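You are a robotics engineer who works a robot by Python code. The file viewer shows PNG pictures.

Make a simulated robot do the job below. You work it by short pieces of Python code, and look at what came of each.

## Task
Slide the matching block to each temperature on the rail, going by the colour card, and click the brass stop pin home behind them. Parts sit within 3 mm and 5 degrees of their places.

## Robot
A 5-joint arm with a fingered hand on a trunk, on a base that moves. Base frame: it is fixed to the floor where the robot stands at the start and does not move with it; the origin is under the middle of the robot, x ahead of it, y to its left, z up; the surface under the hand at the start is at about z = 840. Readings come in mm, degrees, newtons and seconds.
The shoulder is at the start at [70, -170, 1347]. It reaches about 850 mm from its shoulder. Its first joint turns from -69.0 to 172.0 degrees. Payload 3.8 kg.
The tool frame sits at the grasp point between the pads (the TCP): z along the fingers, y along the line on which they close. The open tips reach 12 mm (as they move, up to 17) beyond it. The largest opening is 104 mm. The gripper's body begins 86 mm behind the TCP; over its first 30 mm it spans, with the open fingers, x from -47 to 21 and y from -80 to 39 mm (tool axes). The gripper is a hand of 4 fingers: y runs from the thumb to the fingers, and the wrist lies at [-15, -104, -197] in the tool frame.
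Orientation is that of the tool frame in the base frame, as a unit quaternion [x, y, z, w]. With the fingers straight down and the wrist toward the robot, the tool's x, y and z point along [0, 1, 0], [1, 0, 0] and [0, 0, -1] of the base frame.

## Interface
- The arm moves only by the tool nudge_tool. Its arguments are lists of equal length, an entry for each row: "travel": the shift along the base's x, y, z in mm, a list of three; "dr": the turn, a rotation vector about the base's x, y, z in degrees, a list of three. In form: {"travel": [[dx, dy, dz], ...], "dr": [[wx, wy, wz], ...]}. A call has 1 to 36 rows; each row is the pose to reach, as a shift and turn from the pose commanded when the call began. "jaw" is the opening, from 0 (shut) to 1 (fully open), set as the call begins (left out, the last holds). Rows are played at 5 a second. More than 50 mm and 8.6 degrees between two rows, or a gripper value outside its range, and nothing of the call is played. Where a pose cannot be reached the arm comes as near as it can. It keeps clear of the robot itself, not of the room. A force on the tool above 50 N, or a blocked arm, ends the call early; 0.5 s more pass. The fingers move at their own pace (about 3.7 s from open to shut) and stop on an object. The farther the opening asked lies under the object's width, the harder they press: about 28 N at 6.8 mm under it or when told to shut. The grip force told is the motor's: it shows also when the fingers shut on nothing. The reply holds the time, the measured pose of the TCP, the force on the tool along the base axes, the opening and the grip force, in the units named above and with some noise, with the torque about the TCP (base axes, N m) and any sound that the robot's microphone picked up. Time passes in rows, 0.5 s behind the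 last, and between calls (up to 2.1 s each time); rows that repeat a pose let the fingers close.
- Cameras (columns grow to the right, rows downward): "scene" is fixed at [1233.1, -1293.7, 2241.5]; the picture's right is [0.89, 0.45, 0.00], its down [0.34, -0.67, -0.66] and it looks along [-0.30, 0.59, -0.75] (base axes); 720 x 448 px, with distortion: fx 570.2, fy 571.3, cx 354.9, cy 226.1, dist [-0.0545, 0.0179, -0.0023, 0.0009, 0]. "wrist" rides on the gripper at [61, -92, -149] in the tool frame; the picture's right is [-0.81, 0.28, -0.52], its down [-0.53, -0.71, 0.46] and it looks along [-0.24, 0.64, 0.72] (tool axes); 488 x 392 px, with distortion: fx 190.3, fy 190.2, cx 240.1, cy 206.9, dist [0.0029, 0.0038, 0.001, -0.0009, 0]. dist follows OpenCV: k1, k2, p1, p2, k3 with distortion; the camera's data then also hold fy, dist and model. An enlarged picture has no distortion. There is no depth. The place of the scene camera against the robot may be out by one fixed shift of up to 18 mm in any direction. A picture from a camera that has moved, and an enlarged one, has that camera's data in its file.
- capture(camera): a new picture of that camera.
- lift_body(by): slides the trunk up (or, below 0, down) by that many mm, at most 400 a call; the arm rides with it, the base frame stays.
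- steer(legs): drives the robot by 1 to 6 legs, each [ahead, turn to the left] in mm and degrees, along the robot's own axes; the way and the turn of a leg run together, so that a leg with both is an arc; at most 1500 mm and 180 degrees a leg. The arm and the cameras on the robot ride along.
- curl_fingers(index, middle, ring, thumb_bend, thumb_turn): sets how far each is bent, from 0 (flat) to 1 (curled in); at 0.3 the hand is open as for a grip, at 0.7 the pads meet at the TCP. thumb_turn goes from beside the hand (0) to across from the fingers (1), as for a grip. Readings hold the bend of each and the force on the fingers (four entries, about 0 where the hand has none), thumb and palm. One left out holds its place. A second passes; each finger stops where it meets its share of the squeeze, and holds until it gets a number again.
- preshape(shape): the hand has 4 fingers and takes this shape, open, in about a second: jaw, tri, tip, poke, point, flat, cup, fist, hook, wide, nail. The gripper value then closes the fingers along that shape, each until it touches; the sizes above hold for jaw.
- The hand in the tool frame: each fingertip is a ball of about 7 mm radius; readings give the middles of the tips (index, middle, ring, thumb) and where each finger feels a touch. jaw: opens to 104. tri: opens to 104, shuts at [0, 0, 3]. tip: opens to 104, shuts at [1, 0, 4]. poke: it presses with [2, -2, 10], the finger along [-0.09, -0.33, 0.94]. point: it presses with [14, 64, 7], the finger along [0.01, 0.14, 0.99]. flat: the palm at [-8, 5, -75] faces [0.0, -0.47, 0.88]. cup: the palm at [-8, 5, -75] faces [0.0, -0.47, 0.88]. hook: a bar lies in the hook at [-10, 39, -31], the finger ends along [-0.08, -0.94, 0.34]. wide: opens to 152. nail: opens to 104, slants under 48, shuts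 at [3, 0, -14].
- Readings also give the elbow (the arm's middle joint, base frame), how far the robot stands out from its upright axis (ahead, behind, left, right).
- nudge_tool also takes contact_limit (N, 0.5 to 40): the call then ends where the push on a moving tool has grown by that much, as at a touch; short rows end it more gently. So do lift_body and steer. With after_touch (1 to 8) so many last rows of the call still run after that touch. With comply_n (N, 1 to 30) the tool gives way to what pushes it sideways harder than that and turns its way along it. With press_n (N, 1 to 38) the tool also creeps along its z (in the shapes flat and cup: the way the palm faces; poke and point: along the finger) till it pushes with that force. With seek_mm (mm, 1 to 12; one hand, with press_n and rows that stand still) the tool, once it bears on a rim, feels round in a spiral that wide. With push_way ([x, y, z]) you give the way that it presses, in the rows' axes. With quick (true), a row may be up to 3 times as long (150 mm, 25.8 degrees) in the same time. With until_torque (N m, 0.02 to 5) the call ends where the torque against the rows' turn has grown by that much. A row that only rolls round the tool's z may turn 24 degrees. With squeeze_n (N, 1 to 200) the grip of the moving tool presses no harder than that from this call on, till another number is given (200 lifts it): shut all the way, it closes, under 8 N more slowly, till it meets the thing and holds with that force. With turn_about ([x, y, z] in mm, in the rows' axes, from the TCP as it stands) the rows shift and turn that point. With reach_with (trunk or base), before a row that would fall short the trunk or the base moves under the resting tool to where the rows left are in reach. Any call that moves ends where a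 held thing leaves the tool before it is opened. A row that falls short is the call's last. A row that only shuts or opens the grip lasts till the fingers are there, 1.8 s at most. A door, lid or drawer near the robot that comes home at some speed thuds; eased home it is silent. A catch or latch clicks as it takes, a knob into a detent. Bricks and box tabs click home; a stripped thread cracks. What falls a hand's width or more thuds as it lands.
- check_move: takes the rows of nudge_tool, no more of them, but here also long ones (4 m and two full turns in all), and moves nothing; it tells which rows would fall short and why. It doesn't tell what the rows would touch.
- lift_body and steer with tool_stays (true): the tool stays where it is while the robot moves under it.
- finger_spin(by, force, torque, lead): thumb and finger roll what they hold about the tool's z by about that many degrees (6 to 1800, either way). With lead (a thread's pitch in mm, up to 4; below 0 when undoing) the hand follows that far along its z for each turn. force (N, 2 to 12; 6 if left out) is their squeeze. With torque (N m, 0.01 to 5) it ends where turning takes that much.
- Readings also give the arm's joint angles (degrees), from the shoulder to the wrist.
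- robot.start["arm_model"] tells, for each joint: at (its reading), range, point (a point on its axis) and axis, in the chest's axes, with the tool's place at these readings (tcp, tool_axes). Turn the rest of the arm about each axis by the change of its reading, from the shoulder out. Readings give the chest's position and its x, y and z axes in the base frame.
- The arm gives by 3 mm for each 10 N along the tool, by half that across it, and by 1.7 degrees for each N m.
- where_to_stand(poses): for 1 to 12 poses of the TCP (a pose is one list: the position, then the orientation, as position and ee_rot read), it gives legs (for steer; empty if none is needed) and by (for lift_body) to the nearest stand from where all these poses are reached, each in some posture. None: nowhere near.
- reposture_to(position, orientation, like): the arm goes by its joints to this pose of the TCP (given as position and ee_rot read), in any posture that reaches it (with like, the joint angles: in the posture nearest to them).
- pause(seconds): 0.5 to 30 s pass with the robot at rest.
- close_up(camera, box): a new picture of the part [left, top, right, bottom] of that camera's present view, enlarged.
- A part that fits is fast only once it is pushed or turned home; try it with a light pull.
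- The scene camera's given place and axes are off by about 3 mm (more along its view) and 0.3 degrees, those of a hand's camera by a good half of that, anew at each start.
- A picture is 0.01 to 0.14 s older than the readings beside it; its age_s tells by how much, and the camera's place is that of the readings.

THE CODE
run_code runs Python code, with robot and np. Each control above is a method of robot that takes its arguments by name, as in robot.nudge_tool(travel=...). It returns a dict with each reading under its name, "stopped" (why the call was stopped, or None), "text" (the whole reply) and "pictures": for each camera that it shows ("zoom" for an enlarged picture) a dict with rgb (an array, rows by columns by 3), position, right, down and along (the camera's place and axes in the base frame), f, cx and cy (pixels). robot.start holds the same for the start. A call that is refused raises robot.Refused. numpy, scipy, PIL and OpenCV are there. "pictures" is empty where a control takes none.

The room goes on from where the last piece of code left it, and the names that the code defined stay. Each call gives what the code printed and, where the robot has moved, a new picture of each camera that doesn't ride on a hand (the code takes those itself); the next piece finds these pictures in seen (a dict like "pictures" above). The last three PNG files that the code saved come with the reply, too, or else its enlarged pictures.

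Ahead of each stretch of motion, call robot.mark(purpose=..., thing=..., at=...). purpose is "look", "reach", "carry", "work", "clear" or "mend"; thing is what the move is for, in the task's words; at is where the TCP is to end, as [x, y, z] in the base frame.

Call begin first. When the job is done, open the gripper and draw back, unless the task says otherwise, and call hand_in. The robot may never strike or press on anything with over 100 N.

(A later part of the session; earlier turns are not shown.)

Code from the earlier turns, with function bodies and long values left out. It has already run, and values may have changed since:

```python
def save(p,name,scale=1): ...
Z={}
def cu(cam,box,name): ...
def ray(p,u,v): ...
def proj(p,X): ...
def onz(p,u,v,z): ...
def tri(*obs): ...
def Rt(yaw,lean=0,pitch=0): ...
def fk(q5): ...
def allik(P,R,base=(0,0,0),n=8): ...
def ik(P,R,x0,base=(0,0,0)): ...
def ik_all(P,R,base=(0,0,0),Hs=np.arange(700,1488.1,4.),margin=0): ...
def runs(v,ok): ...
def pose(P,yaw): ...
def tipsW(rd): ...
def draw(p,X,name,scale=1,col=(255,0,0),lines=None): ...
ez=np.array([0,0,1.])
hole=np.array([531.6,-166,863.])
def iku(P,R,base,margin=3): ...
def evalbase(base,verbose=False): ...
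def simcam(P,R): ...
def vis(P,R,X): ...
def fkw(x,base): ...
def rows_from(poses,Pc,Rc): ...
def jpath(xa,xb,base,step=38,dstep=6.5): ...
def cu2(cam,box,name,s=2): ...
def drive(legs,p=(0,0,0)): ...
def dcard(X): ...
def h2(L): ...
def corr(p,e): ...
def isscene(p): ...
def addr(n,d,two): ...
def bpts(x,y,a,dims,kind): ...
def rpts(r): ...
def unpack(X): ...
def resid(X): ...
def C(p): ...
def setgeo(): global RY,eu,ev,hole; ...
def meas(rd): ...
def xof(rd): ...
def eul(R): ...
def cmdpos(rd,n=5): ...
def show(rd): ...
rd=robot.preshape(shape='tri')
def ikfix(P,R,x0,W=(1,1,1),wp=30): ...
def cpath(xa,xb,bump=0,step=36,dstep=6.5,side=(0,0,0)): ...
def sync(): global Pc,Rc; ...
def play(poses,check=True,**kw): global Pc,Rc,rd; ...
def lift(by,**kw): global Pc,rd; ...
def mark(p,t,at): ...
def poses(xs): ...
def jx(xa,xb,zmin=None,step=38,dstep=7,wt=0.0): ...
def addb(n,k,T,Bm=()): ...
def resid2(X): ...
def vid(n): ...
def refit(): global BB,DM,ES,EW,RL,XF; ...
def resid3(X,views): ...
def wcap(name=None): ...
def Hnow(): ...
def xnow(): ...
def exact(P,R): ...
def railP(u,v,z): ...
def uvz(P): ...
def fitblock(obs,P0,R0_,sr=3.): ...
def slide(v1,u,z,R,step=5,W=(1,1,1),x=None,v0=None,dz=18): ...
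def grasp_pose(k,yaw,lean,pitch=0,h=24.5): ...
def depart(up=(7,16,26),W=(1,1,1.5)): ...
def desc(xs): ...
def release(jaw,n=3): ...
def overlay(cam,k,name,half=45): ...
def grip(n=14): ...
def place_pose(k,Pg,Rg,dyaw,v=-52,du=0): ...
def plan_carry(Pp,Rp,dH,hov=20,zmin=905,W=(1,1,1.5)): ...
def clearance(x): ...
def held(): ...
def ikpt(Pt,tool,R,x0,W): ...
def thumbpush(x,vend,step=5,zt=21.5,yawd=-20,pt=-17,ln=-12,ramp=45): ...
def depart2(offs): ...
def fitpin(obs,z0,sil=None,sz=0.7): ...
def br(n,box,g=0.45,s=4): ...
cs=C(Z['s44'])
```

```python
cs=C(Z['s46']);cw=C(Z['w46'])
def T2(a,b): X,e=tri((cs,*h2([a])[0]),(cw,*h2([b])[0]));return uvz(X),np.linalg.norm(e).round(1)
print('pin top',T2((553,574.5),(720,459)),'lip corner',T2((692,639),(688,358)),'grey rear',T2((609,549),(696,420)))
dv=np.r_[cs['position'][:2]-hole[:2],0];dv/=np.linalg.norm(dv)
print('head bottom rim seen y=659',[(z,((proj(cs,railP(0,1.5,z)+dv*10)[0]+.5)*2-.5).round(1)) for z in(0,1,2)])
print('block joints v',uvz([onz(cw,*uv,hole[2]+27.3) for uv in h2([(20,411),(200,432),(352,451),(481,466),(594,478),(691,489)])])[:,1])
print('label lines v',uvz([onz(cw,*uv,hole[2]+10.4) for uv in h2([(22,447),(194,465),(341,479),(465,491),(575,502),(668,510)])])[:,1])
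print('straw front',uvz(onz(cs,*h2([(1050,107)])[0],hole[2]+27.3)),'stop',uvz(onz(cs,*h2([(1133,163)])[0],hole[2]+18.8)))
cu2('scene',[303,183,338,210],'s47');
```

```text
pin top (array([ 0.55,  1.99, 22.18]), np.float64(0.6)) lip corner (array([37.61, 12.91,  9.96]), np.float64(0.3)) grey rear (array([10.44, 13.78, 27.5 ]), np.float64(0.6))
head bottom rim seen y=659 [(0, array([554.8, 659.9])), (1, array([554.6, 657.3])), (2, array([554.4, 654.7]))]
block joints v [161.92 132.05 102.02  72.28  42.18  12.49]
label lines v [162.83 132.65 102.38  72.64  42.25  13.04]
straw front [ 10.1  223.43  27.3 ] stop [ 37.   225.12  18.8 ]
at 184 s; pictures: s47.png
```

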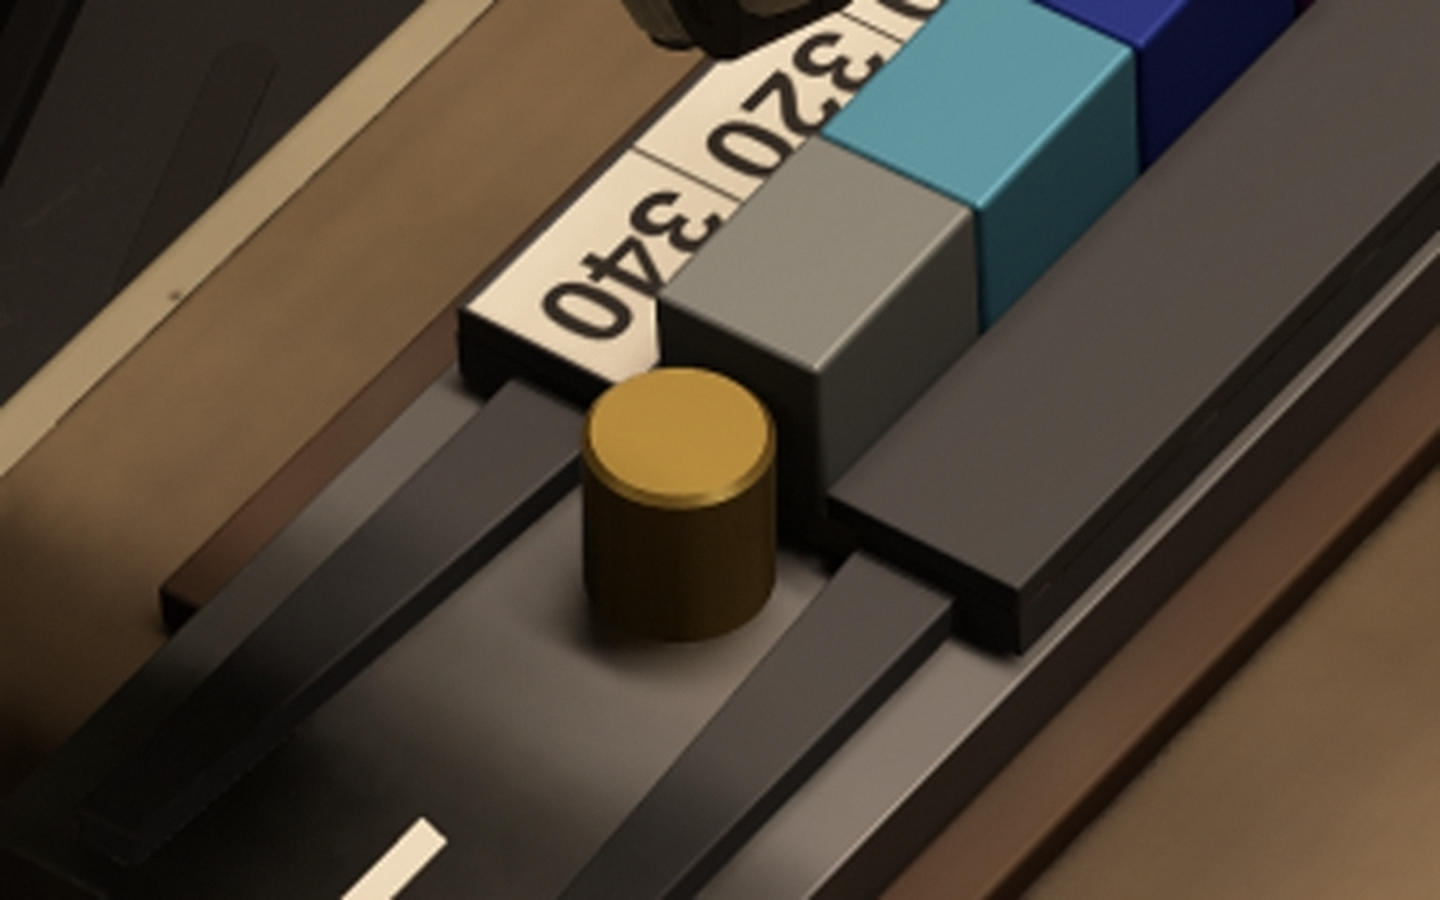

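Request:
hand_in()

```text
Handed in.
```

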